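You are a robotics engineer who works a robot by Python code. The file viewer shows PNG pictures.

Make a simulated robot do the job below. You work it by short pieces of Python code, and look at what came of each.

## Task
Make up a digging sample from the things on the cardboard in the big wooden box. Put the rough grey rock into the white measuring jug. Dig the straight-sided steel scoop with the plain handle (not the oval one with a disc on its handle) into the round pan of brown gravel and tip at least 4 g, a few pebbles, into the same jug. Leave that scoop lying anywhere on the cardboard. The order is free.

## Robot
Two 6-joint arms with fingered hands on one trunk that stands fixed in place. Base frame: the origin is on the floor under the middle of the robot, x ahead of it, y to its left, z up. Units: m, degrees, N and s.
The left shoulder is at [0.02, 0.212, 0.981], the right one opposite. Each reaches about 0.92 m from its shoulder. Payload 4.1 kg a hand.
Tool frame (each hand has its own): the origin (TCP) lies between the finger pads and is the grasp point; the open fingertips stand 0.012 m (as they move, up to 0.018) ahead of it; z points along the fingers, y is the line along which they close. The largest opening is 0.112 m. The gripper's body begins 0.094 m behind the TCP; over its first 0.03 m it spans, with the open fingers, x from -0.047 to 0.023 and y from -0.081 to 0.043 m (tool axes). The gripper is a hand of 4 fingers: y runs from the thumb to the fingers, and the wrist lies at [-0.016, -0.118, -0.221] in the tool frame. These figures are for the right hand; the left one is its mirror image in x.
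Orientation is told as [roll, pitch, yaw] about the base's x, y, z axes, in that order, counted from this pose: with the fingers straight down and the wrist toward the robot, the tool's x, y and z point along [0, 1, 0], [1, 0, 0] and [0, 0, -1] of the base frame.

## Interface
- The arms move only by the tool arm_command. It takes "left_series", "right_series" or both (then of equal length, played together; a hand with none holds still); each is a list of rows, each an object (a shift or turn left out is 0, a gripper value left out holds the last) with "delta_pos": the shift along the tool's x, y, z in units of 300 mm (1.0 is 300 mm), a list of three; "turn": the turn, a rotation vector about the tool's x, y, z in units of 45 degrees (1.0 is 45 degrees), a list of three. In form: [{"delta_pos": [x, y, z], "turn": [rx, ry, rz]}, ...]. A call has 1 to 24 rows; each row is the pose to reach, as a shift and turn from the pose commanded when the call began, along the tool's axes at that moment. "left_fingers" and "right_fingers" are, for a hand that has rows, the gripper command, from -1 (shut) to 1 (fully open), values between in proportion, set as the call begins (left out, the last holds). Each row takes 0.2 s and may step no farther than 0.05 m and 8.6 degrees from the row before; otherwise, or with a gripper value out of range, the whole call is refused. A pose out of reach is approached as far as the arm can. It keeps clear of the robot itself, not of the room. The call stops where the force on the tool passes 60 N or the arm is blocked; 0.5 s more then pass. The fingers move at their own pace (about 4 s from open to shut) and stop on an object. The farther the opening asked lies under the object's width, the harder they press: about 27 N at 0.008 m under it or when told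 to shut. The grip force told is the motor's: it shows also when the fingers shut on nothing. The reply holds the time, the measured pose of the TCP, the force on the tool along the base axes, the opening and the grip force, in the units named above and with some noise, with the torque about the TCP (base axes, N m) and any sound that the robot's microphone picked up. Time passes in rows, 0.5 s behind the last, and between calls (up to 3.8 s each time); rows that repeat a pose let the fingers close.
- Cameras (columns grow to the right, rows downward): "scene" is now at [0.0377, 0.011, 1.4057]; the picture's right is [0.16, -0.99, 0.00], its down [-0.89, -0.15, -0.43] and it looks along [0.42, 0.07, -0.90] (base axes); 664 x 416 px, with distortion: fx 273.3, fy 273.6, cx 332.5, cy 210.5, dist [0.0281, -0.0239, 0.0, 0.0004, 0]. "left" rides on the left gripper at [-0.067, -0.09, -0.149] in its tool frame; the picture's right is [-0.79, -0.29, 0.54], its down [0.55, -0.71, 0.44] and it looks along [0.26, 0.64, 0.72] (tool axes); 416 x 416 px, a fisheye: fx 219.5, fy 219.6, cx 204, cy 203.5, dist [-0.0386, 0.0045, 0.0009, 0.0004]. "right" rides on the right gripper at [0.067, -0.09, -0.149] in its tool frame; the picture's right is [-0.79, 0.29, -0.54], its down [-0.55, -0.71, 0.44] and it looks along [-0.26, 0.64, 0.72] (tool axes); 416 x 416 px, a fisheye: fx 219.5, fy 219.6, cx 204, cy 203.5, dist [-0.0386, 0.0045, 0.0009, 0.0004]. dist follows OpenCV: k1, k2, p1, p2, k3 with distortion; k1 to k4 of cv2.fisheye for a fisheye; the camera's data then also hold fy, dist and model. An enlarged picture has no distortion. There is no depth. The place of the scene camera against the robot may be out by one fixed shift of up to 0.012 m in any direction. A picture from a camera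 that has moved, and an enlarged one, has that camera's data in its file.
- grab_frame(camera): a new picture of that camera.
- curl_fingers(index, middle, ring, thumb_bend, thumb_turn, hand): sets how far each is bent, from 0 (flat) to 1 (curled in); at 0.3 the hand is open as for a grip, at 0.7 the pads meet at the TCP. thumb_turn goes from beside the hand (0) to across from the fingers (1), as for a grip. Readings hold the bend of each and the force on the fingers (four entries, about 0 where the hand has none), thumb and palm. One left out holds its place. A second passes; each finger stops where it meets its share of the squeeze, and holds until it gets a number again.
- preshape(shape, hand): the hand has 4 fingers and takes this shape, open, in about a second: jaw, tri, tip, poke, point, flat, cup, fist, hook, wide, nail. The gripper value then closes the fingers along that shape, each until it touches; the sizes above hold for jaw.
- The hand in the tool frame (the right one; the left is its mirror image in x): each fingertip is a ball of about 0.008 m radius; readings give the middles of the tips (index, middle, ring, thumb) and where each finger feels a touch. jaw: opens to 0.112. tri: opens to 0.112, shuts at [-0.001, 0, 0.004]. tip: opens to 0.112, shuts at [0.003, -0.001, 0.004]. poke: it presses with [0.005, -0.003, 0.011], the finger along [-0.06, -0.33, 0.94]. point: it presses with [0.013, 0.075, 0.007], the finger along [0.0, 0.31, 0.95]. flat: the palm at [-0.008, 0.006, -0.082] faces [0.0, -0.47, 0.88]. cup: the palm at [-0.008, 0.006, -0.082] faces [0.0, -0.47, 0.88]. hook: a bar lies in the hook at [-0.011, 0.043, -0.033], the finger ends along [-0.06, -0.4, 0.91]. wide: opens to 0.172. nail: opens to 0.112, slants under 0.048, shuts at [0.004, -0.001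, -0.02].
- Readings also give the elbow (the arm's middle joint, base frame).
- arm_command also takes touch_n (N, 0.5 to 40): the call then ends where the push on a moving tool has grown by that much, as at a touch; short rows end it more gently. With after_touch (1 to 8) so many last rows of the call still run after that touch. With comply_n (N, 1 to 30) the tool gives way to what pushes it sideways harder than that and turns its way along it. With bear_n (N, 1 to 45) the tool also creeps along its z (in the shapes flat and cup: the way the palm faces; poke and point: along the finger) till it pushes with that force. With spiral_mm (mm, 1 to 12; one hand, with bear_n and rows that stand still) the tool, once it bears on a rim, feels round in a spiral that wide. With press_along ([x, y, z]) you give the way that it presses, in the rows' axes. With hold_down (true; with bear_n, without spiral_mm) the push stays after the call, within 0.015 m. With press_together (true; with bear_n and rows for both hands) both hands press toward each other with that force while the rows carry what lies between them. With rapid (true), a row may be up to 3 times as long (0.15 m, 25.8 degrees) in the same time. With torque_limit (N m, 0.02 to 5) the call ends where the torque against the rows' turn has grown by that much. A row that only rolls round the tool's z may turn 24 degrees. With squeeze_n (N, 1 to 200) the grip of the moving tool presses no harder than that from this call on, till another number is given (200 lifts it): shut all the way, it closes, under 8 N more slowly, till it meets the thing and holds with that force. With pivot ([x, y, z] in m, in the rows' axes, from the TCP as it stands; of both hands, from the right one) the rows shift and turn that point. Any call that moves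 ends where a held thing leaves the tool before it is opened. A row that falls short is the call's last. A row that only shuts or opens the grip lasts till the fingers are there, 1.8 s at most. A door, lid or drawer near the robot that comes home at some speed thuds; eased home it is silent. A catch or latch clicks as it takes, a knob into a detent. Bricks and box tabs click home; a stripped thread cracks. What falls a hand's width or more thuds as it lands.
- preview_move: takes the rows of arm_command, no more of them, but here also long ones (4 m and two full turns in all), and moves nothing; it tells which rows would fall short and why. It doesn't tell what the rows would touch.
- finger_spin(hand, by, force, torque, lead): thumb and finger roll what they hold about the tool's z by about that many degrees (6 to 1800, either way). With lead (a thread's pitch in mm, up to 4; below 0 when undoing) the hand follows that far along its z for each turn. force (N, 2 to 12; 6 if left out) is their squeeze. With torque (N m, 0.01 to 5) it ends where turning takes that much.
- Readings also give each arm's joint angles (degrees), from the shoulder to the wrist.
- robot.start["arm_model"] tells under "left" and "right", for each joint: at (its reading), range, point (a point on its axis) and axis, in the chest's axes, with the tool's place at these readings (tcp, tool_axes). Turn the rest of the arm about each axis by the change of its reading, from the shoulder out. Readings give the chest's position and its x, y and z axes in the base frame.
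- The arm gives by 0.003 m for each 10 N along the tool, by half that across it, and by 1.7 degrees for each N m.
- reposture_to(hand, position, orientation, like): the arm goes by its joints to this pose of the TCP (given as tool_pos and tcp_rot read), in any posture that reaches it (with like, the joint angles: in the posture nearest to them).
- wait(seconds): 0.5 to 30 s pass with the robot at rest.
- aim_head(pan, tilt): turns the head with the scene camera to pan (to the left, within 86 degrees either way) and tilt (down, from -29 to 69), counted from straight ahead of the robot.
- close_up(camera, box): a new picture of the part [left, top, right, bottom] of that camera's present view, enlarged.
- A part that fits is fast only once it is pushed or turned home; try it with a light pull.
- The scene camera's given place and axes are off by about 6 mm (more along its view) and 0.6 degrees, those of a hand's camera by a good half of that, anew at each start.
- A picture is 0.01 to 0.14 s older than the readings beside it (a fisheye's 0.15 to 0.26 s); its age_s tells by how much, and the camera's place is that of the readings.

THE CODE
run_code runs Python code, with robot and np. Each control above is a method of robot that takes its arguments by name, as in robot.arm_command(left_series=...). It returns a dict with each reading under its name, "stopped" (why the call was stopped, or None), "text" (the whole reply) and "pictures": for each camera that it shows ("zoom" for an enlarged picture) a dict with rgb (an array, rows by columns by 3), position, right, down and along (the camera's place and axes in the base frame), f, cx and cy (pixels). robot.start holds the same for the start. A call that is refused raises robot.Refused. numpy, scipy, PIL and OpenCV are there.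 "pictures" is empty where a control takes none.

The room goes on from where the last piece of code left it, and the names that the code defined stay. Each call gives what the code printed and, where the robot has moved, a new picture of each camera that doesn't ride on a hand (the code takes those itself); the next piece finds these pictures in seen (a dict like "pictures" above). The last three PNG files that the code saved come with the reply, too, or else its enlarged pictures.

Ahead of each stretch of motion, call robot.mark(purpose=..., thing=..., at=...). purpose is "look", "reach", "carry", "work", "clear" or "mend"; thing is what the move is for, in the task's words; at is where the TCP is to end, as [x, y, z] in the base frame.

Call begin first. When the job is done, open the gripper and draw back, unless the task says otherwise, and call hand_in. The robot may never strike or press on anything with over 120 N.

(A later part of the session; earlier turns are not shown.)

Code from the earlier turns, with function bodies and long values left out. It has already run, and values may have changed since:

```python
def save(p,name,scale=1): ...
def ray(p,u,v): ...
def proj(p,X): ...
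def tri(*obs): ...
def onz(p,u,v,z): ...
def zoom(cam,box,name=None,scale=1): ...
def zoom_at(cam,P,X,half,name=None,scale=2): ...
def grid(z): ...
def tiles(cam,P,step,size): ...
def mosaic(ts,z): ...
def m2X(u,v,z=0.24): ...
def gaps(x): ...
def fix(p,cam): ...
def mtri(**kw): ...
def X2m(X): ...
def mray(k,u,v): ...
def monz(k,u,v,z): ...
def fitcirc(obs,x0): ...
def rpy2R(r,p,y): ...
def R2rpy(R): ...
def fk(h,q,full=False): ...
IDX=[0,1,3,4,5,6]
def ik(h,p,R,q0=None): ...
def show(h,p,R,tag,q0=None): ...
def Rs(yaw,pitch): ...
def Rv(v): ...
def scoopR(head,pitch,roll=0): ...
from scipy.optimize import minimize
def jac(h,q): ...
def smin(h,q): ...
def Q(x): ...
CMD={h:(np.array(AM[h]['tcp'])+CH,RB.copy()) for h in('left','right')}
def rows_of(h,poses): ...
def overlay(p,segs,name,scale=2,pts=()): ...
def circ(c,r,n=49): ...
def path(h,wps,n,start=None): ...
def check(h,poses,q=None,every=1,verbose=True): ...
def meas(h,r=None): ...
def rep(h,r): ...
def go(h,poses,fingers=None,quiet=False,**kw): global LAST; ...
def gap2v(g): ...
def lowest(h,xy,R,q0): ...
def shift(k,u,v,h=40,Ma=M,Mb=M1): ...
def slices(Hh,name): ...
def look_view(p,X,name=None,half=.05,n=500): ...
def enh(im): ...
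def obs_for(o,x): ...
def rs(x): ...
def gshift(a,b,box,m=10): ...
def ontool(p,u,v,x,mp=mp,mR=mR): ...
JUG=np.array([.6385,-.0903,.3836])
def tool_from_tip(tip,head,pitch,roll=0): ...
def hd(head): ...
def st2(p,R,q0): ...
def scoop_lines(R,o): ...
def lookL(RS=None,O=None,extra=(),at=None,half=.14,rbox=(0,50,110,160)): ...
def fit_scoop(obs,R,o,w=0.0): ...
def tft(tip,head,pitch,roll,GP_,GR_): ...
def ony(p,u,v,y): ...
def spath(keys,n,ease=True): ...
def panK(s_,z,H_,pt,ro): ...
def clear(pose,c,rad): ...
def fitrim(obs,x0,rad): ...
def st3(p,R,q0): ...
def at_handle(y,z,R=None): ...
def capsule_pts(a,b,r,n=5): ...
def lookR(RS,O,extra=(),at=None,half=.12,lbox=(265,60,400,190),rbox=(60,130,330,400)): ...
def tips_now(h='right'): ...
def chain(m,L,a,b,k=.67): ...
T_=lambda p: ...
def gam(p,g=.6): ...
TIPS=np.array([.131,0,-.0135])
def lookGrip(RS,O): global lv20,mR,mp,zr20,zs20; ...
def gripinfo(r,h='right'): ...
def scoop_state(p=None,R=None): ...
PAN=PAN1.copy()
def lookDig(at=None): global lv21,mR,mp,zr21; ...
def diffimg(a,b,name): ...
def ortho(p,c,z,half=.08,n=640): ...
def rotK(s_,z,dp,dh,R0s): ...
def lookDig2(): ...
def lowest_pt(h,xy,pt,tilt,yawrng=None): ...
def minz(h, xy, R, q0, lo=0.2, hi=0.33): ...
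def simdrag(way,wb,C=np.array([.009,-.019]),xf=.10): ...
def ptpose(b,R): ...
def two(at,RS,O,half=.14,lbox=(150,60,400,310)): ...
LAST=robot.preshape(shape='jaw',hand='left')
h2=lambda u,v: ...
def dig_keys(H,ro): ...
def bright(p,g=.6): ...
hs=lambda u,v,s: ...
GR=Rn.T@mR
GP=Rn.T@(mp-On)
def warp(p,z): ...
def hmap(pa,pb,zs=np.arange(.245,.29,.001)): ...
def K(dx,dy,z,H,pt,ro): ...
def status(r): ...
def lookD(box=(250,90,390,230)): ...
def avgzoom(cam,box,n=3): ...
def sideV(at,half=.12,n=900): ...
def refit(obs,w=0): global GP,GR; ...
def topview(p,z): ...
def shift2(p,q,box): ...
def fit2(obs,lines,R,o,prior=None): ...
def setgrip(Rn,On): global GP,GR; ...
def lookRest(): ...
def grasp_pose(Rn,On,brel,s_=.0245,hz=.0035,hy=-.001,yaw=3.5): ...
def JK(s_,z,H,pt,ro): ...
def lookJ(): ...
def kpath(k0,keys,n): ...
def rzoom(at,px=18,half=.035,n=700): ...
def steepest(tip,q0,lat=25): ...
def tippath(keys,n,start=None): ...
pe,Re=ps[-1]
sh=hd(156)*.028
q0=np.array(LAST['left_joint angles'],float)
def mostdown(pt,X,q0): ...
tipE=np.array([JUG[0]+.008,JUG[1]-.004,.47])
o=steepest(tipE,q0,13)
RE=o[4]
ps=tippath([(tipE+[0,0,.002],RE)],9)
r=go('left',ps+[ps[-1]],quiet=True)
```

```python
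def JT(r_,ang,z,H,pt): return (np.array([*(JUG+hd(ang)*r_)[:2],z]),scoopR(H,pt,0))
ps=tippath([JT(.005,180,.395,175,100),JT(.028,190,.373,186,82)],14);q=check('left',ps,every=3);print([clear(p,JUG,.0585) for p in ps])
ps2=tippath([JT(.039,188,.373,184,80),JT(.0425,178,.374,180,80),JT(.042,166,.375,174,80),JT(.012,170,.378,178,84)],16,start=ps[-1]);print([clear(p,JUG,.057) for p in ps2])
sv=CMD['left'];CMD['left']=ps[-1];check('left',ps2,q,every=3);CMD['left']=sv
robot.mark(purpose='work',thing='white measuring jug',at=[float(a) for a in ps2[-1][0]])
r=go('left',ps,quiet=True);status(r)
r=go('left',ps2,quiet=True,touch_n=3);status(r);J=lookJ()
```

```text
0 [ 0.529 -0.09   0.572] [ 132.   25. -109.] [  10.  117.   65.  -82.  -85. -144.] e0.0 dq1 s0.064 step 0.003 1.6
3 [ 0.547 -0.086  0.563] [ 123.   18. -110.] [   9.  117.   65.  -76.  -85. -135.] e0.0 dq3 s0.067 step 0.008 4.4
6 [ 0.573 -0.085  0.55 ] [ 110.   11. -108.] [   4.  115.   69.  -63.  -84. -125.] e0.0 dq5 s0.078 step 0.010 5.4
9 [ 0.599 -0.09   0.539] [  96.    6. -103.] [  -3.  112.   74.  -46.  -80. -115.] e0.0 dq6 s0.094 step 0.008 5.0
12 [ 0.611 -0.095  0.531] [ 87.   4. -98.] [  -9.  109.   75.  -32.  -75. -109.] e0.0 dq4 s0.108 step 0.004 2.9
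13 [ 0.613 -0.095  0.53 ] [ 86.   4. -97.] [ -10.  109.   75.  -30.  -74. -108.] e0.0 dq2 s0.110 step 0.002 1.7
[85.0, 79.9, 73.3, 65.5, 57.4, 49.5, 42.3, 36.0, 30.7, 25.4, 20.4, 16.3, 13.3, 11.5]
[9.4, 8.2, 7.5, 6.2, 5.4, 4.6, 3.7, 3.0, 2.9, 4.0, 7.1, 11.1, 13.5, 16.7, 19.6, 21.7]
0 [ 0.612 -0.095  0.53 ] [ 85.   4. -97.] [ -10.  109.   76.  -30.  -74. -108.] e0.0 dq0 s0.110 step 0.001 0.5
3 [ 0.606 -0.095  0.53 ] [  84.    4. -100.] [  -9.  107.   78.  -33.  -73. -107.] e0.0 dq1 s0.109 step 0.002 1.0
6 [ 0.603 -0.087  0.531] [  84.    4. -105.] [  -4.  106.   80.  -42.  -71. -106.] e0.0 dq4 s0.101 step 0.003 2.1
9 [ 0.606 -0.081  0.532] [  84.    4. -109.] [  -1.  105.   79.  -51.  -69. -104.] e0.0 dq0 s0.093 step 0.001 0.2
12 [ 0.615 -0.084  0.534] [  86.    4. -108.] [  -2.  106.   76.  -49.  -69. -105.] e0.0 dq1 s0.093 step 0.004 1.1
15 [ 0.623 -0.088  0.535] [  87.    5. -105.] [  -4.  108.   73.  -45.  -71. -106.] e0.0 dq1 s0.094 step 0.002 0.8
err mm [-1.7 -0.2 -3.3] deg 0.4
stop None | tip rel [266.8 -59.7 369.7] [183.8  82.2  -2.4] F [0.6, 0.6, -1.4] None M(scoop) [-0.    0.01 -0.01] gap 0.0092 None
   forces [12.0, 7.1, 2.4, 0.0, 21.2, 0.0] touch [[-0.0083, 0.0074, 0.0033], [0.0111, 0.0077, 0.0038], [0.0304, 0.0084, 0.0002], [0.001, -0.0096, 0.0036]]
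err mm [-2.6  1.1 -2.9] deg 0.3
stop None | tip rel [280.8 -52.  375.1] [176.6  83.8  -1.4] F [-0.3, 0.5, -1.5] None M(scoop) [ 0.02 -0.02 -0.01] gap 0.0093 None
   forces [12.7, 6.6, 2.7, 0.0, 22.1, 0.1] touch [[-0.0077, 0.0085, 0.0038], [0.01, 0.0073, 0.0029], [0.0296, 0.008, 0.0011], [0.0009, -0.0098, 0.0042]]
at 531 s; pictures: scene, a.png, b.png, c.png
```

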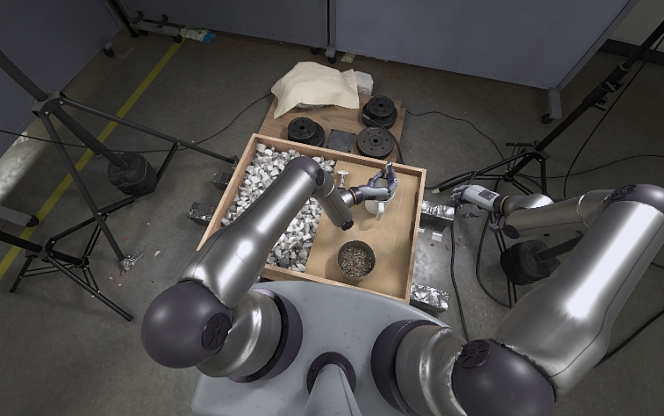

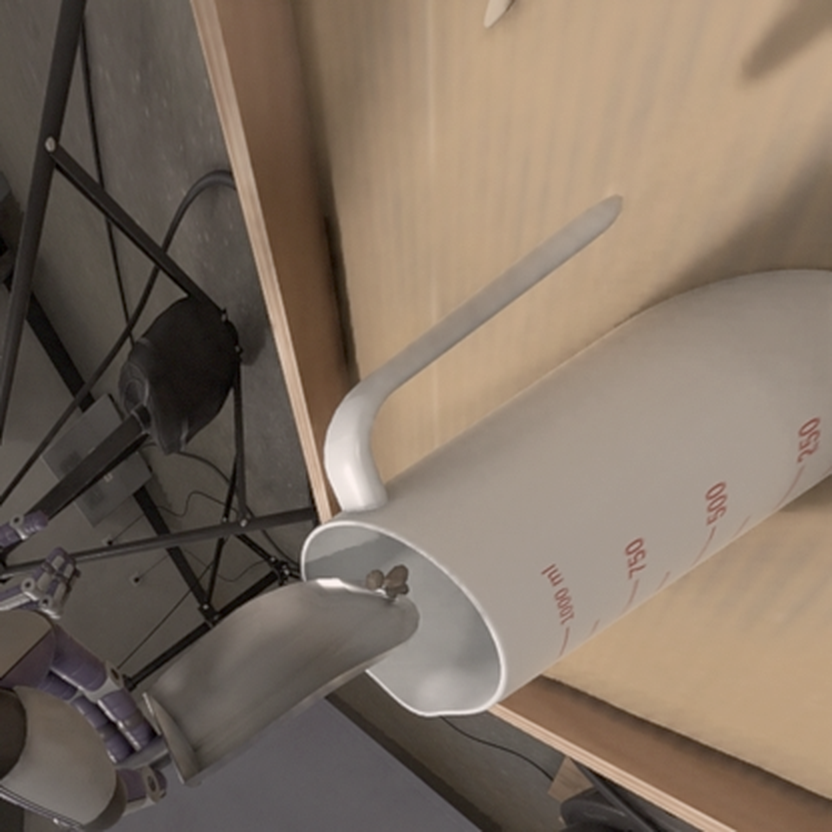

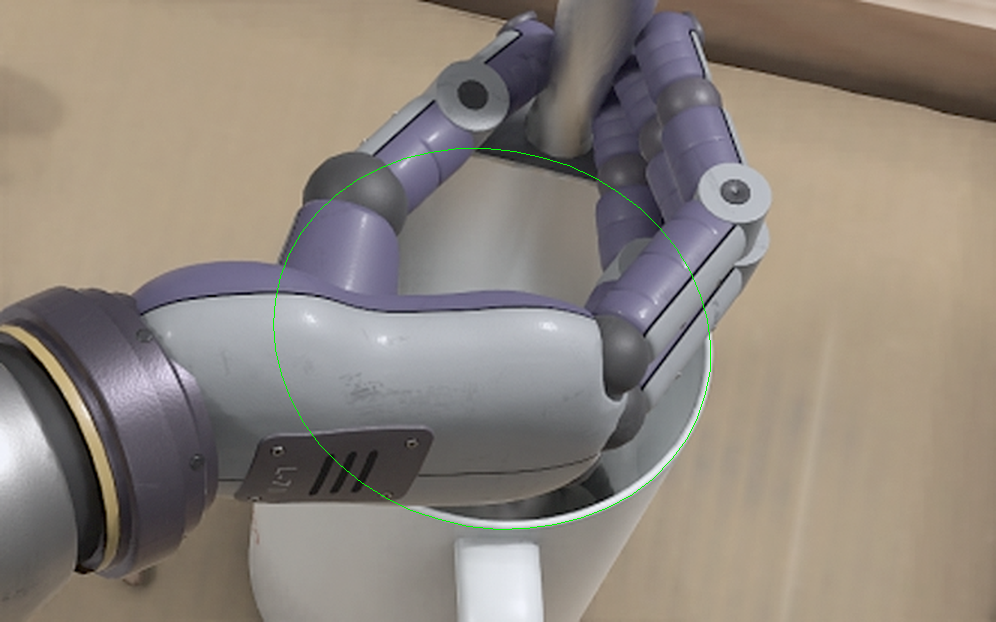

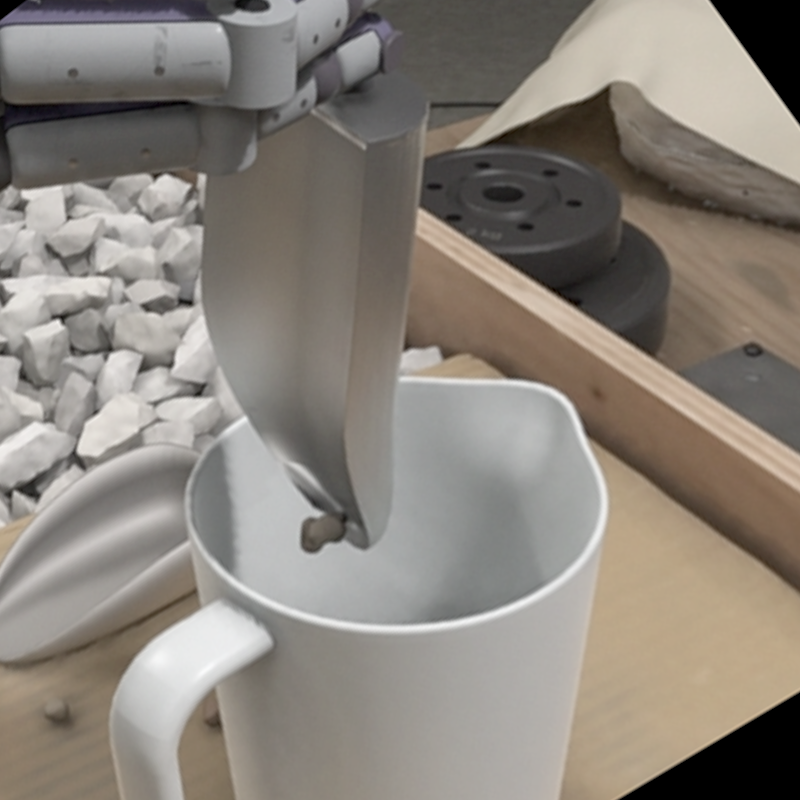

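```python
a=avgzoom('left',[305,122,355,172],2);overlay(gam(a,.7),[],'a.png',2)
mp,mR=meas('left');RS=mR@GR.T;O=mp-RS@GP
V=rzoom(O+RS@TIPS,22,half=.03);overlay(gam(V,.7),[],'c.png',1)
```

```text
at 535 s; pictures: a.png, c.png
```

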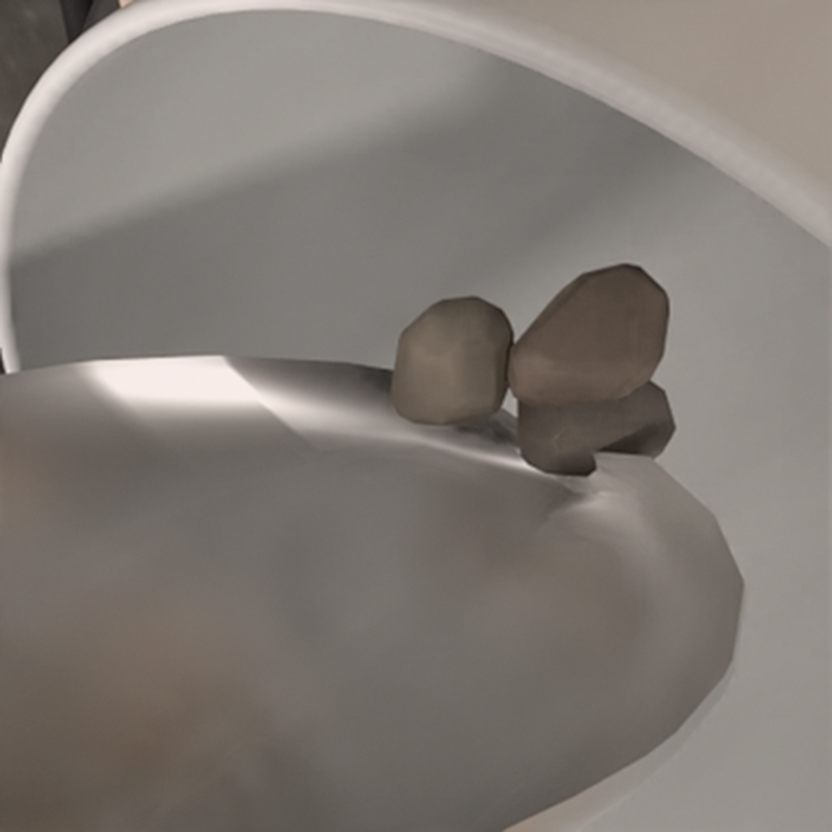

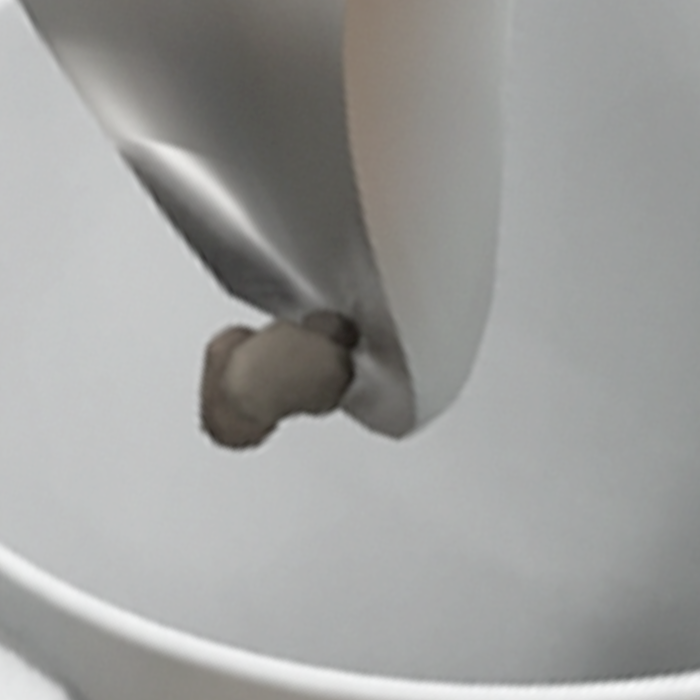

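```python
for n_,ul,ur in(('A',(453,360),(287,368)),('n2',(590,335),(243,388)),('n3',(596,427),(310,360)),('notchL',(655,457),(228,293)),('notchR',(310,362),(402,436))):
    X_,e=tri((a,*h2(*ul)),(V,*ur));print(n_,X_,e,np.round((X_-O)@RS*1000,1))
q0=np.array(LAST['left_joint angles'],float)
for z in(.49,.51,.53,.55):
    print(z,steepest(np.array([JUG[0]+.012,JUG[1]-.005,z]),q0,20)[:4])
```

```text
A [ 0.6142 -0.0907  0.3805] [0.5, 0.5] [126.6   4.4  -3.9]
n2 [ 0.6143 -0.0845  0.3748] [0.8, 0.8] [132.3  -1.8  -4.3]
n3 [ 0.6217 -0.0846  0.3752] [1.5, 1.5] [131.1  -2.  -11.6]
notchL [ 0.6191 -0.076   0.3783] [1.5, 1.5] [128.4 -10.5  -8.4]
notchR [ 0.6166 -0.1043  0.3817] [1.1, 1.1] [125.1  17.8  -6.6]
0.49 (True, array([  10.,  117.,   64.,  -84.,  -86., -148.]), 'pitch 135 lateral 13', 'open side to 155')
0.51 (True, array([  10.,  117.,   64.,  -85.,  -89., -150.]), 'pitch 139 lateral 11', 'open side to 157')
0.53 (True, array([  10.,  117.,   64.,  -85.,  -92., -152.]), 'pitch 142 lateral 9', 'open side to 158')
0.55 (True, array([  10.,  117.,   64.,  -86.,  -95., -154.]), 'pitch 145 lateral 8', 'open side to 160')
at 535 s; pictures: none, as the robot has not moved
```

```python
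t1=np.array([JUG[0]+.008,JUG[1]-.004,.43]);R1=steepest(t1,q0,8)[4]
t2=np.array([JUG[0]+.006,JUG[1]-.003,.525]);o=steepest(t2,q0,10);print(o[:4]);R2=o[4]
ps=tippath([(t1+[0,0,.004],R1),(t2+[0,0,.002],R2)],18);check('left',ps,every=3);print([clear(p,JUG,.0585) for p in ps[:8]],np.round(ps[-1][0]+ps[-1][1]@np.array([-.067,-.09,-.149]),3))
r=go('left',ps+[ps[-1]],quiet=True);status(r);J=lookJ()
a2=fix(zoom('left',[305,122,355,172]),'left');overlay(gam(a2,.7),[],'b.png',2)
```

```text
(True, array([  11.,  117.,   65.,  -87.,  -92., -152.]), 'pitch 141 lateral 10', 'open side to 157')
0 [ 0.62  -0.089  0.536] [  89.    5. -106.] [  -3.  108.   73.  -46.  -71. -107.] e0.0 dq1 s0.093 step 0.003 1.6
3 [ 0.603 -0.092  0.54 ] [  97.    8. -109.] [   0.  111.   72.  -55.  -75. -114.] e0.0 dq4 s0.085 step 0.007 4.0
6 [ 0.578 -0.092  0.549] [ 109.   14. -113.] [   5.  114.   68.  -68.  -79. -123.] e0.0 dq4 s0.073 step 0.009 4.8
9 [ 0.551 -0.09   0.559] [ 121.   19. -112.] [   9.  116.   65.  -77.  -83. -133.] e0.0 dq4 s0.065 step 0.010 4.3
12 [ 0.528 -0.087  0.578] [ 133.   22. -108.] [  10.  118.   64.  -82.  -87. -143.] e0.0 dq3 s0.063 step 0.010 3.5
15 [ 0.514 -0.083  0.599] [ 141.   23. -105.] [  11.  117.   65.  -85.  -91. -150.] e0.0 dq2 s0.065 step 0.007 2.1
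17 [ 0.51  -0.082  0.607] [ 144.   23. -104.] [  11.  117.   65.  -87.  -92. -152.] e0.0 dq1 s0.065 step 0.004 1.0
[24.0, 25.7, 26.7, 28.3, 30.8, 34.4, 39.4, 45.5] [0.514 0.067 0.495]
err mm [-0.3 -0.8 -2.6] deg 0.4
stop None | tip rel [301.2 -59.2 523.9] [ 357.1   38.3 -167.3] F [-0.1, 0.2, -0.8] None M(scoop) [-0.02 -0.02  0.01] gap 0.0093 None
   forces [11.9, 7.6, 2.0, 0.0, 21.6, 0.1] touch [[-0.0082, 0.0077, 0.0035], [0.0112, 0.0067, 0.0042], [0.0304, 0.0078, 0.001], [0.0012, -0.0091, 0.0044]]
at 544 s; pictures: scene, a.png, c.png, b.png
```

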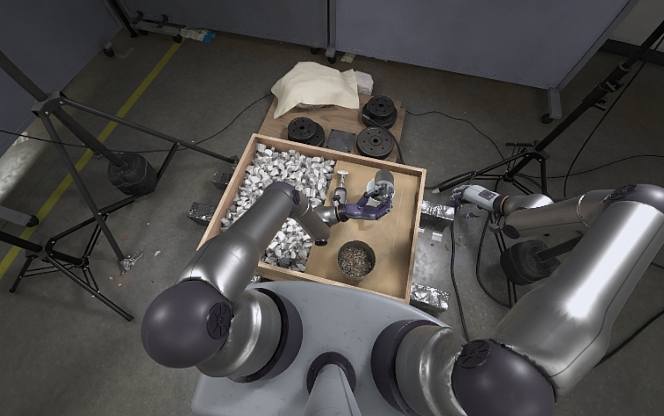

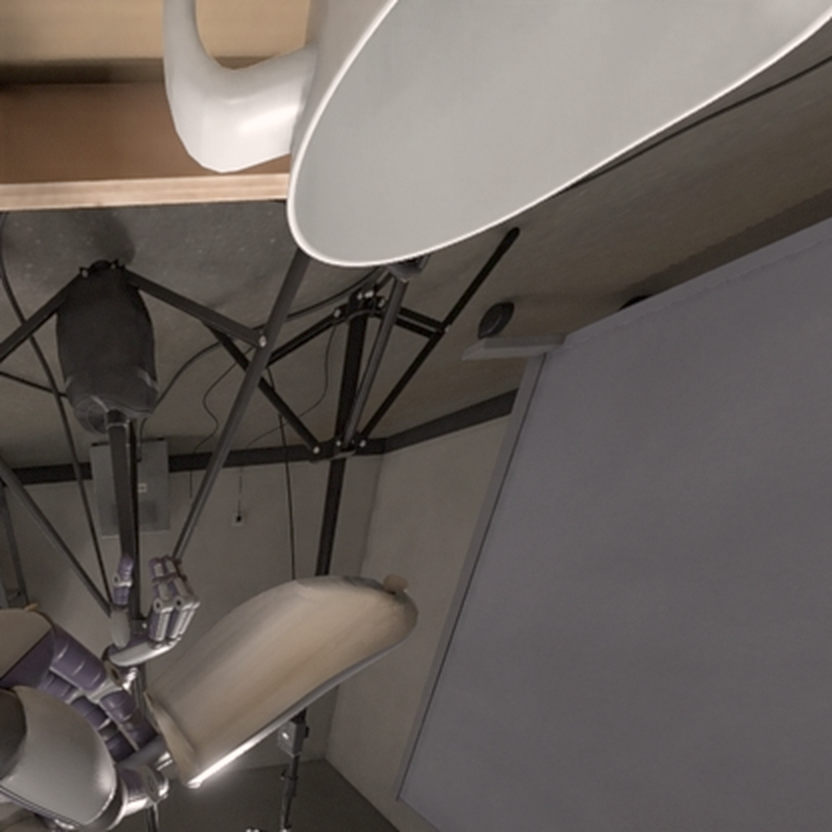

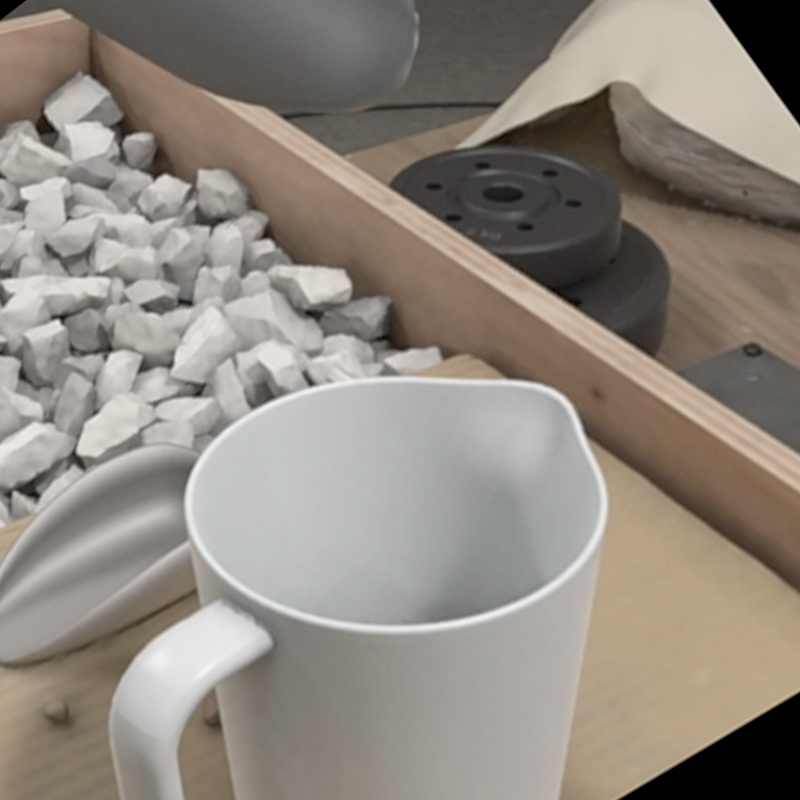

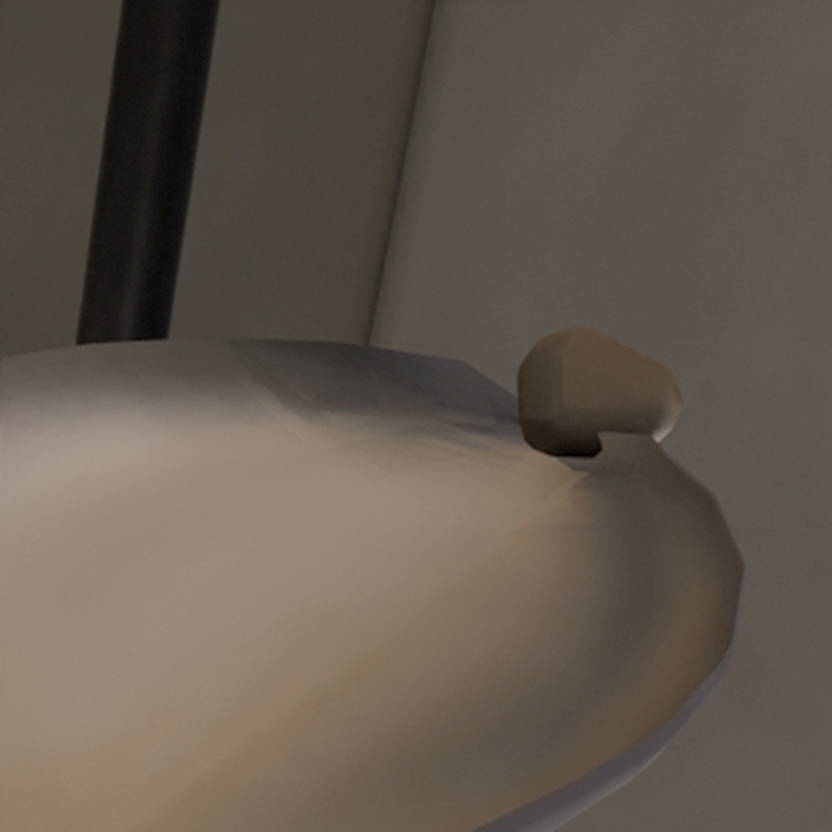

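```python
d_=np.linalg.norm(np.array(a['position'])-np.array([.6143,-.0845,.3748]));print('mm per px (2x)',d_/a['f']*1000/2,d_,a['f'],a['cx'],a['cy'],np.degrees(np.arccos(np.dot(a['along'],(np.array([.6143,-.0845,.3748])-a['position'])/d_))))
pe,Re=CMD['left'];up=np.array([0,0,.008]);sh=-hd(157)*.016+up
ps=[(pe+sh,Re),(pe,Re),(pe+sh,Re),(pe,Re),(pe+sh*.4,Re)];check('left',ps,every=4)
r=go('left',ps,quiet=True,rapid=True);status(r)
a2=fix(zoom('left',[305,122,355,172]),'left');overlay(gam(a2,.7),[],'b.png',1.5)
V=sideV(np.array([.58,-.07,.25]),half=.16,n=900);overlay(gam(V,.7),[],'c.png',1)
```

```text
mm per px (2x) 0.09754703280835339 0.2024686212970183 1037.8 -523.7 542.9 41.08208657227463
0 [ 0.525 -0.088  0.615] [ 144.   23. -104.] [   9.  117.   63.  -85.  -92. -150.] e0.0 dq2 s0.062 step 0.018 0.0
4 [ 0.516 -0.085  0.611] [ 144.   23. -104.] [  10.  117.   65.  -86.  -92. -152.] e0.0 dq1 s0.064 step 0.007 0.0
err mm [ 0.4 -0.4 -2.3] deg 0.4
stop None | tip rel [307.8 -61.3 527.4] [ 357.1   38.3 -167.3] F [-0.1, 0.8, -1.6] None M(scoop) [ 0.04 -0.06 -0.  ] gap 0.0093 None
   forces [11.9, 7.6, 1.8, 0.0, 21.5, 0.0] touch [[-0.0082, 0.0077, 0.0031], [0.0107, 0.0069, 0.0042], [0.0298, 0.0085, 0.0008], [0.0009, -0.0091, 0.004]]
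at 550 s; pictures: scene, b.png, c.png
```

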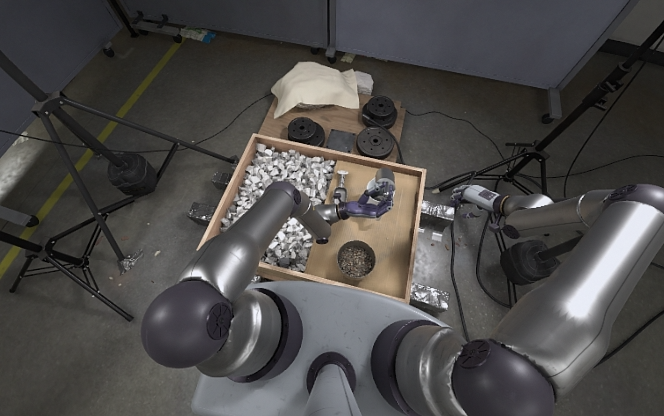

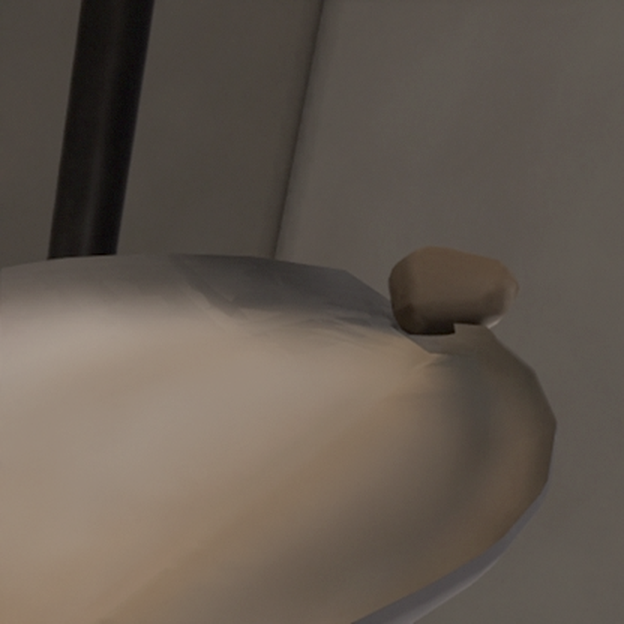

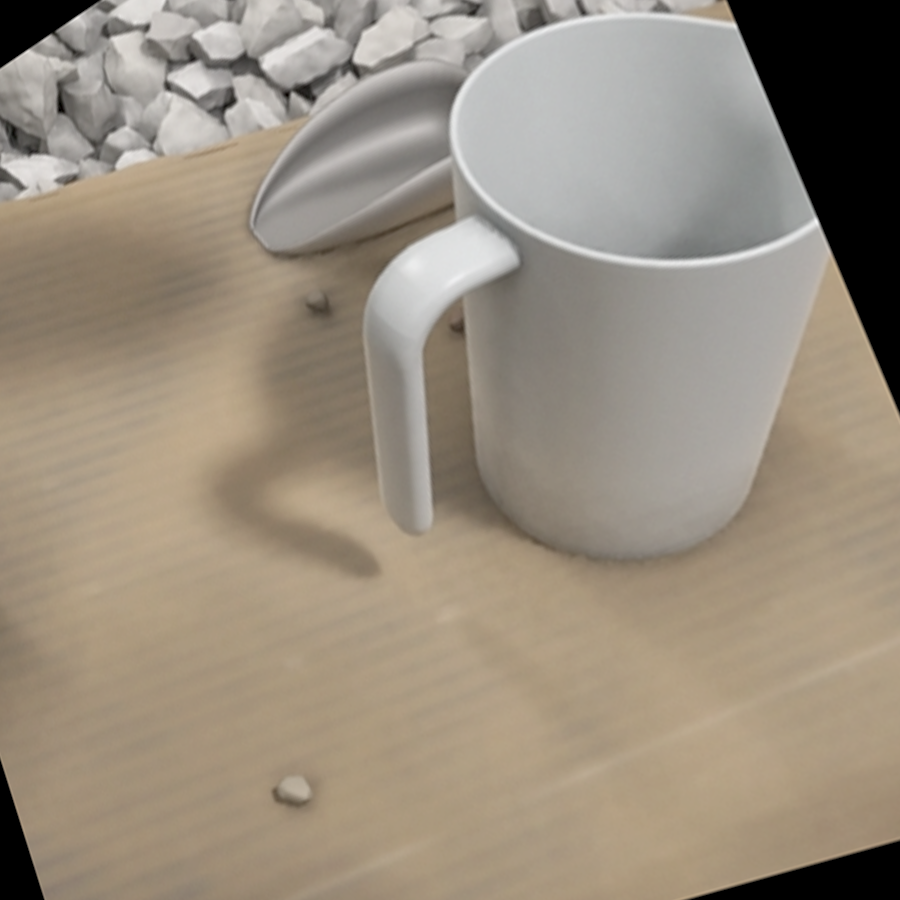

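```python
q0=np.array(LAST['left_joint angles'],float);qd=np.array([10,110,0,90,-80,-50,-110.])
def axR(az,pitch,lat):
    # open side toward az; pitch from level; lat = lean of gravity toward the scoop's +y side
    return Rv([0,0,az])@Rv([-lat,0,0])@Rv([0,pitch,0])
for lat in(0,10,20):
  print('lat',lat)
  for az in(90,105,120,135,150,165):
    row=[]
    for pt in(60,70,80,88):
        RS=axR(az,pt,lat);row.append(st2(np.array([PAN[0]-.01,PAN[1]+.005,.256])+RS@(GP-TIPS),RS@GR,qd))
    print(az,' |'.join(row))
SZ=avgzoom('scene',[326,238,388,282],2);overlay(gam(SZ,.7),[circ(PAN,.077)],'a.png',2)
sj=fix(zoom('scene',[300,170,430,290]),'scene');overlay(gam(sj,.8),[],'b.png',2)
V=sideV(np.array([.48,.08,.24]),half=.14,n=800);overlay(gam(V,.7),[],'c.png',1)
```

```text
lat 0
90                        x26 |                       x30 |                       x40 |                       x52
105                         x9 |                       x12 |                       x20 |                       x31
120   115 61 -139 -54 -60 0.05 |  116 61 -141 -59 -71 0.05 |                        x4 |                       x15
135   111 79 -112 -45 -81 0.05 |  112 80 -117 -49 -91 0.05 |  116 75 -127 -55 -97 0.06 |                        x6
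150   110 90 -83 -49 -102 0.06 |  112 91 -90 -52 -113 0.06 | 116 88 -102 -54 -119 0.06 |                        x7
165   111 96 -62 -61 -114 0.08 |  115 97 -69 -65 -126 0.08 |                        x5 |                       x21
lat 10
90                         x4 |                       x10 |                       x24 |                       x39
105   113 66 -149 -47 -63 0.05 |  114 63 -153 -54 -72 0.06 |  117 55 -157 -65 -79 0.05 |                       x11
120   109 82 -120 -36 -84 0.04 |  110 81 -128 -41 -91 0.05 |  113 75 -139 -49 -94 0.06 |  117 66 -147 -58 -96 0.06
135   108 92 -84 -39 -108 0.05 |  110 93 -93 -42 -117 0.05 | 112 89 -108 -44 -120 0.05 | 116 82 -124 -48 -118 0.05
150   109 97 -60 -50 -119 0.07 |  111 99 -68 -54 -131 0.07 |  115 97 -81 -53 -140 0.07 |  117 93 -95 -51 -142 0.06
165   112 99 -43 -64 -121 0.09 | 115 101 -49 -70 -135 0.08 |                        x7 |                       x21
lat 20
90   111 71 -161 -40 -66 0.06 |                        x4 |                       x21 |                       x37
105   109 85 -129 -27 -88 0.03 |  110 81 -142 -34 -91 0.05 |  112 73 -153 -45 -92 0.06 |  116 63 -160 -56 -95 0.06
120   108 95 -83 -31 -118 0.04 |  108 95 -96 -32 -124 0.04 | 111 89 -119 -34 -119 0.04 | 114 81 -138 -41 -113 0.05
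135   109 98 -58 -42 -128 0.07 | 110 100 -67 -44 -140 0.07 |  112 98 -82 -42 -146 0.06 | 114 94 -101 -40 -144 0.05
150   111 98 -40 -54 -129 0.09 | 113 101 -48 -59 -142 0.08 | 116 101 -60 -59 -154 0.07 |                        x3
165   114 97 -25 -65 -123 0.09 | 117 100 -30 -75 -135 0.07 |                       x16 |                       x28
at 555 s; pictures: a.png, b.png, c.png
```

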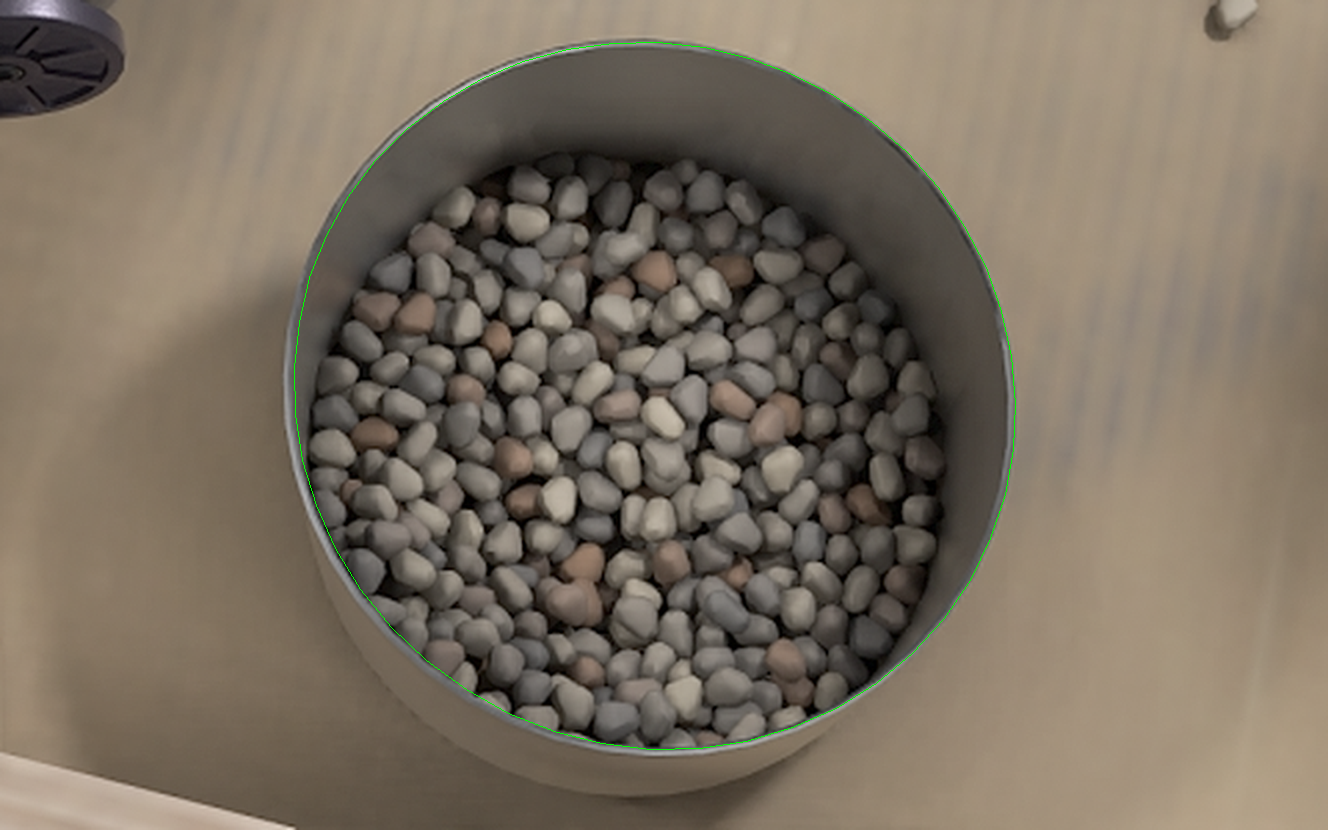

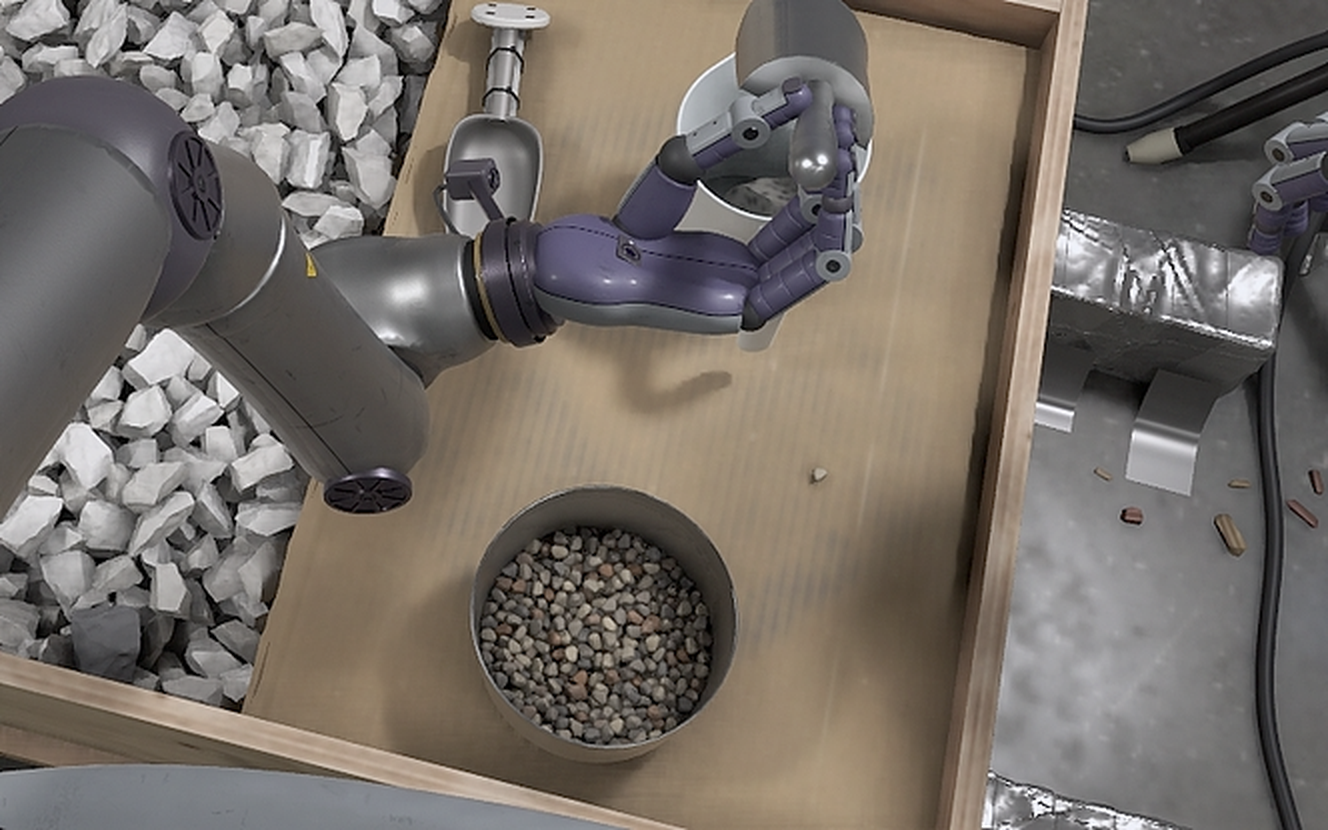

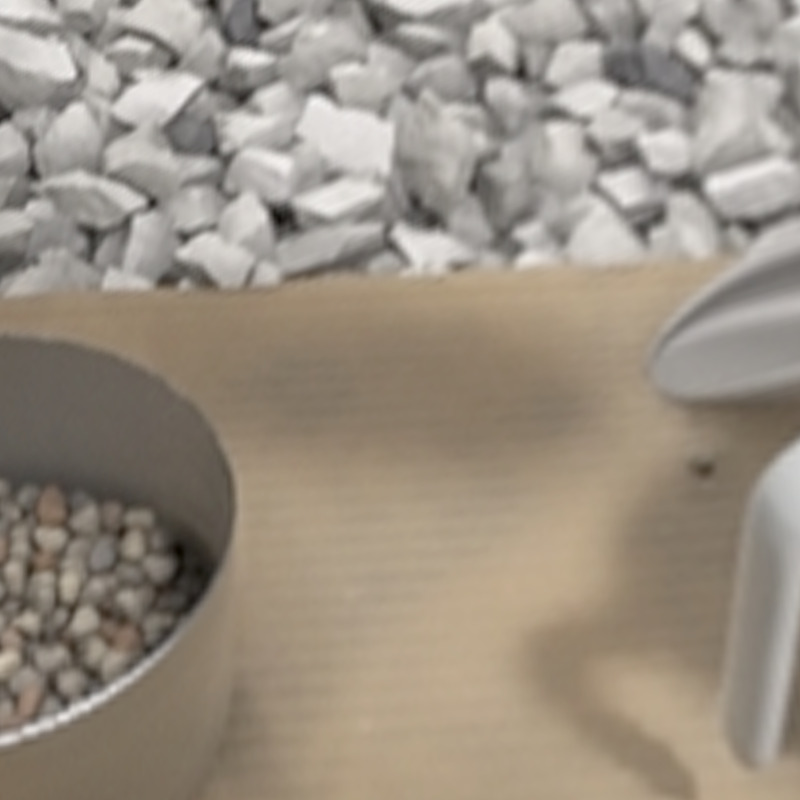

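```python
keys=[(np.array([JUG[0]-.015,JUG[1],.495]),axR(160,120,8)),(np.array([.52,-.07,.425]),axR(155,92,8)),(np.array([.385,-.045,.36]),axR(147,80,9)),(np.array([PAN[0]+.004,PAN[1]-.004,.288]),axR(140,78,10))]
ps=tippath(keys,24);check('left',ps,every=2);print([clear(p,JUG,.06) for p in ps]);print([clear(p,PAN,.077) for p in ps])
print([round((p+R@np.array([-.067,-.09,-.149]))[2],3) for p,R in ps[::3]])
pv=robot.preview_move(left_series=rows_of('left',ps));print(pv['text'][:60])
if pv['text'].startswith('every row'):
    robot.mark(purpose='carry',thing='straight-sided steel scoop',at=[float(a) for a in ps[-1][0]])
    r=go('left',ps,quiet=True);status(r);D=lookD()
```

```text
0 [ 0.517 -0.083  0.612] [ 143.   23. -105.] [  11.  116.   67.  -86.  -91. -151.] e0.0 dq2 s0.067 step 0.002 1.7
2 [ 0.522 -0.08   0.616] [ 137.   22. -110.] [  11.  112.   72.  -86.  -89. -147.] e0.0 dq3 s0.075 step 0.004 3.3
4 [ 0.526 -0.076  0.619] [ 128.   21. -115.] [  11.  107.   79.  -86.  -86. -142.] e0.0 dq3 s0.082 step 0.003 4.3
6 [ 0.528 -0.074  0.617] [ 119.   19. -119.] [  11.  103.   85.  -84.  -82. -137.] e0.0 dq3 s0.087 step 0.002 4.5
8 [ 0.522 -0.075  0.609] [ 109.   16. -123.] [   9.   99.   93.  -80.  -77. -132.] e0.0 dq4 s0.091 step 0.006 5.1
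10 [ 0.506 -0.078  0.594] [  99.   15. -126.] [   8.   97.   99.  -75.  -72. -130.] e0.0 dq3 s0.091 step 0.013 4.7
12 [ 0.48  -0.079  0.573] [  92.   14. -128.] [   8.   96.  104.  -72.  -69. -129.] e0.0 dq2 s0.090 step 0.018 3.1
14 [ 0.439 -0.075  0.553] [  87.   13. -131.] [   9.   96.  109.  -71.  -66. -131.] e0.0 dq3 s0.087 step 0.024 2.7
16 [ 0.398 -0.071  0.532] [  83.   12. -135.] [  11.   98.  112.  -72.  -62. -134.] e0.0 dq2 s0.082 step 0.023 2.1
18 [ 0.37  -0.069  0.505] [  81.   12. -138.] [  14.  101.  111.  -75.  -58. -136.] e0.0 dq2 s0.077 step 0.019 1.5
20 [ 0.352 -0.068  0.474] [  80.   13. -141.] [  18.  104.  107.  -80.  -53. -134.] e0.0 dq3 s0.070 step 0.017 1.5
22 [ 0.341 -0.068  0.449] [  79.   13. -143.] [  21.  107.  102.  -86.  -50. -131.] e0.0 dq3 s0.063 step 0.012 1.0
23 [ 0.339 -0.068  0.442] [  79.   13. -144.] [  22.  108.  100.  -88.  -49. -130.] e0.0 dq2 s0.061 step 0.008 0.7
[141.2, 139.0, 135.9, 131.8, 126.0, 119.0, 110.0, 99.3, 86.8, 74.2, 65.9, 66.2, 76.2, 95.6, 120.0, 145.1, 166.7, 183.0, 194.2, 202.3, 208.4, 212.7, 215.7, 217.5]
[281.3, 278.8, 275.2, 270.5, 264.4, 257.0, 248.1, 235.4, 219.1, 200.6, 180.5, 158.6, 136.4, 113.3, 91.0, 72.5, 60.3, 53.4, 50.1, 49.2, 49.4, 42.9, 38.6, 34.8]
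[np.float64(0.501), np.float64(0.511), np.float64(0.521), np.float64(0.529), np.float64(0.524), np.float64(0.511), np.float64(0.483), np.float64(0.442)]
every row is in reach
left fingertips at the last pose, as n
err mm [-1.6 -0.6 -3.1] deg 0.4
stop None | tip rel [  1.9  -3.8 285. ] [101.2  74.1 -39.9] F [-0.2, -0.3, -1.0] None M(scoop) [-0.    0.   -0.01] gap 0.0095 None
   forces [12.4, 7.7, 1.6, 0.0, 21.6, 0.0] touch [[-0.0092, 0.0078, 0.0032], [0.0117, 0.0061, 0.0043], [0.0303, 0.008, 0.0], [0.002, -0.0086, 0.0039]]
at 565 s; pictures: scene, a.png, b.png, c.png
```

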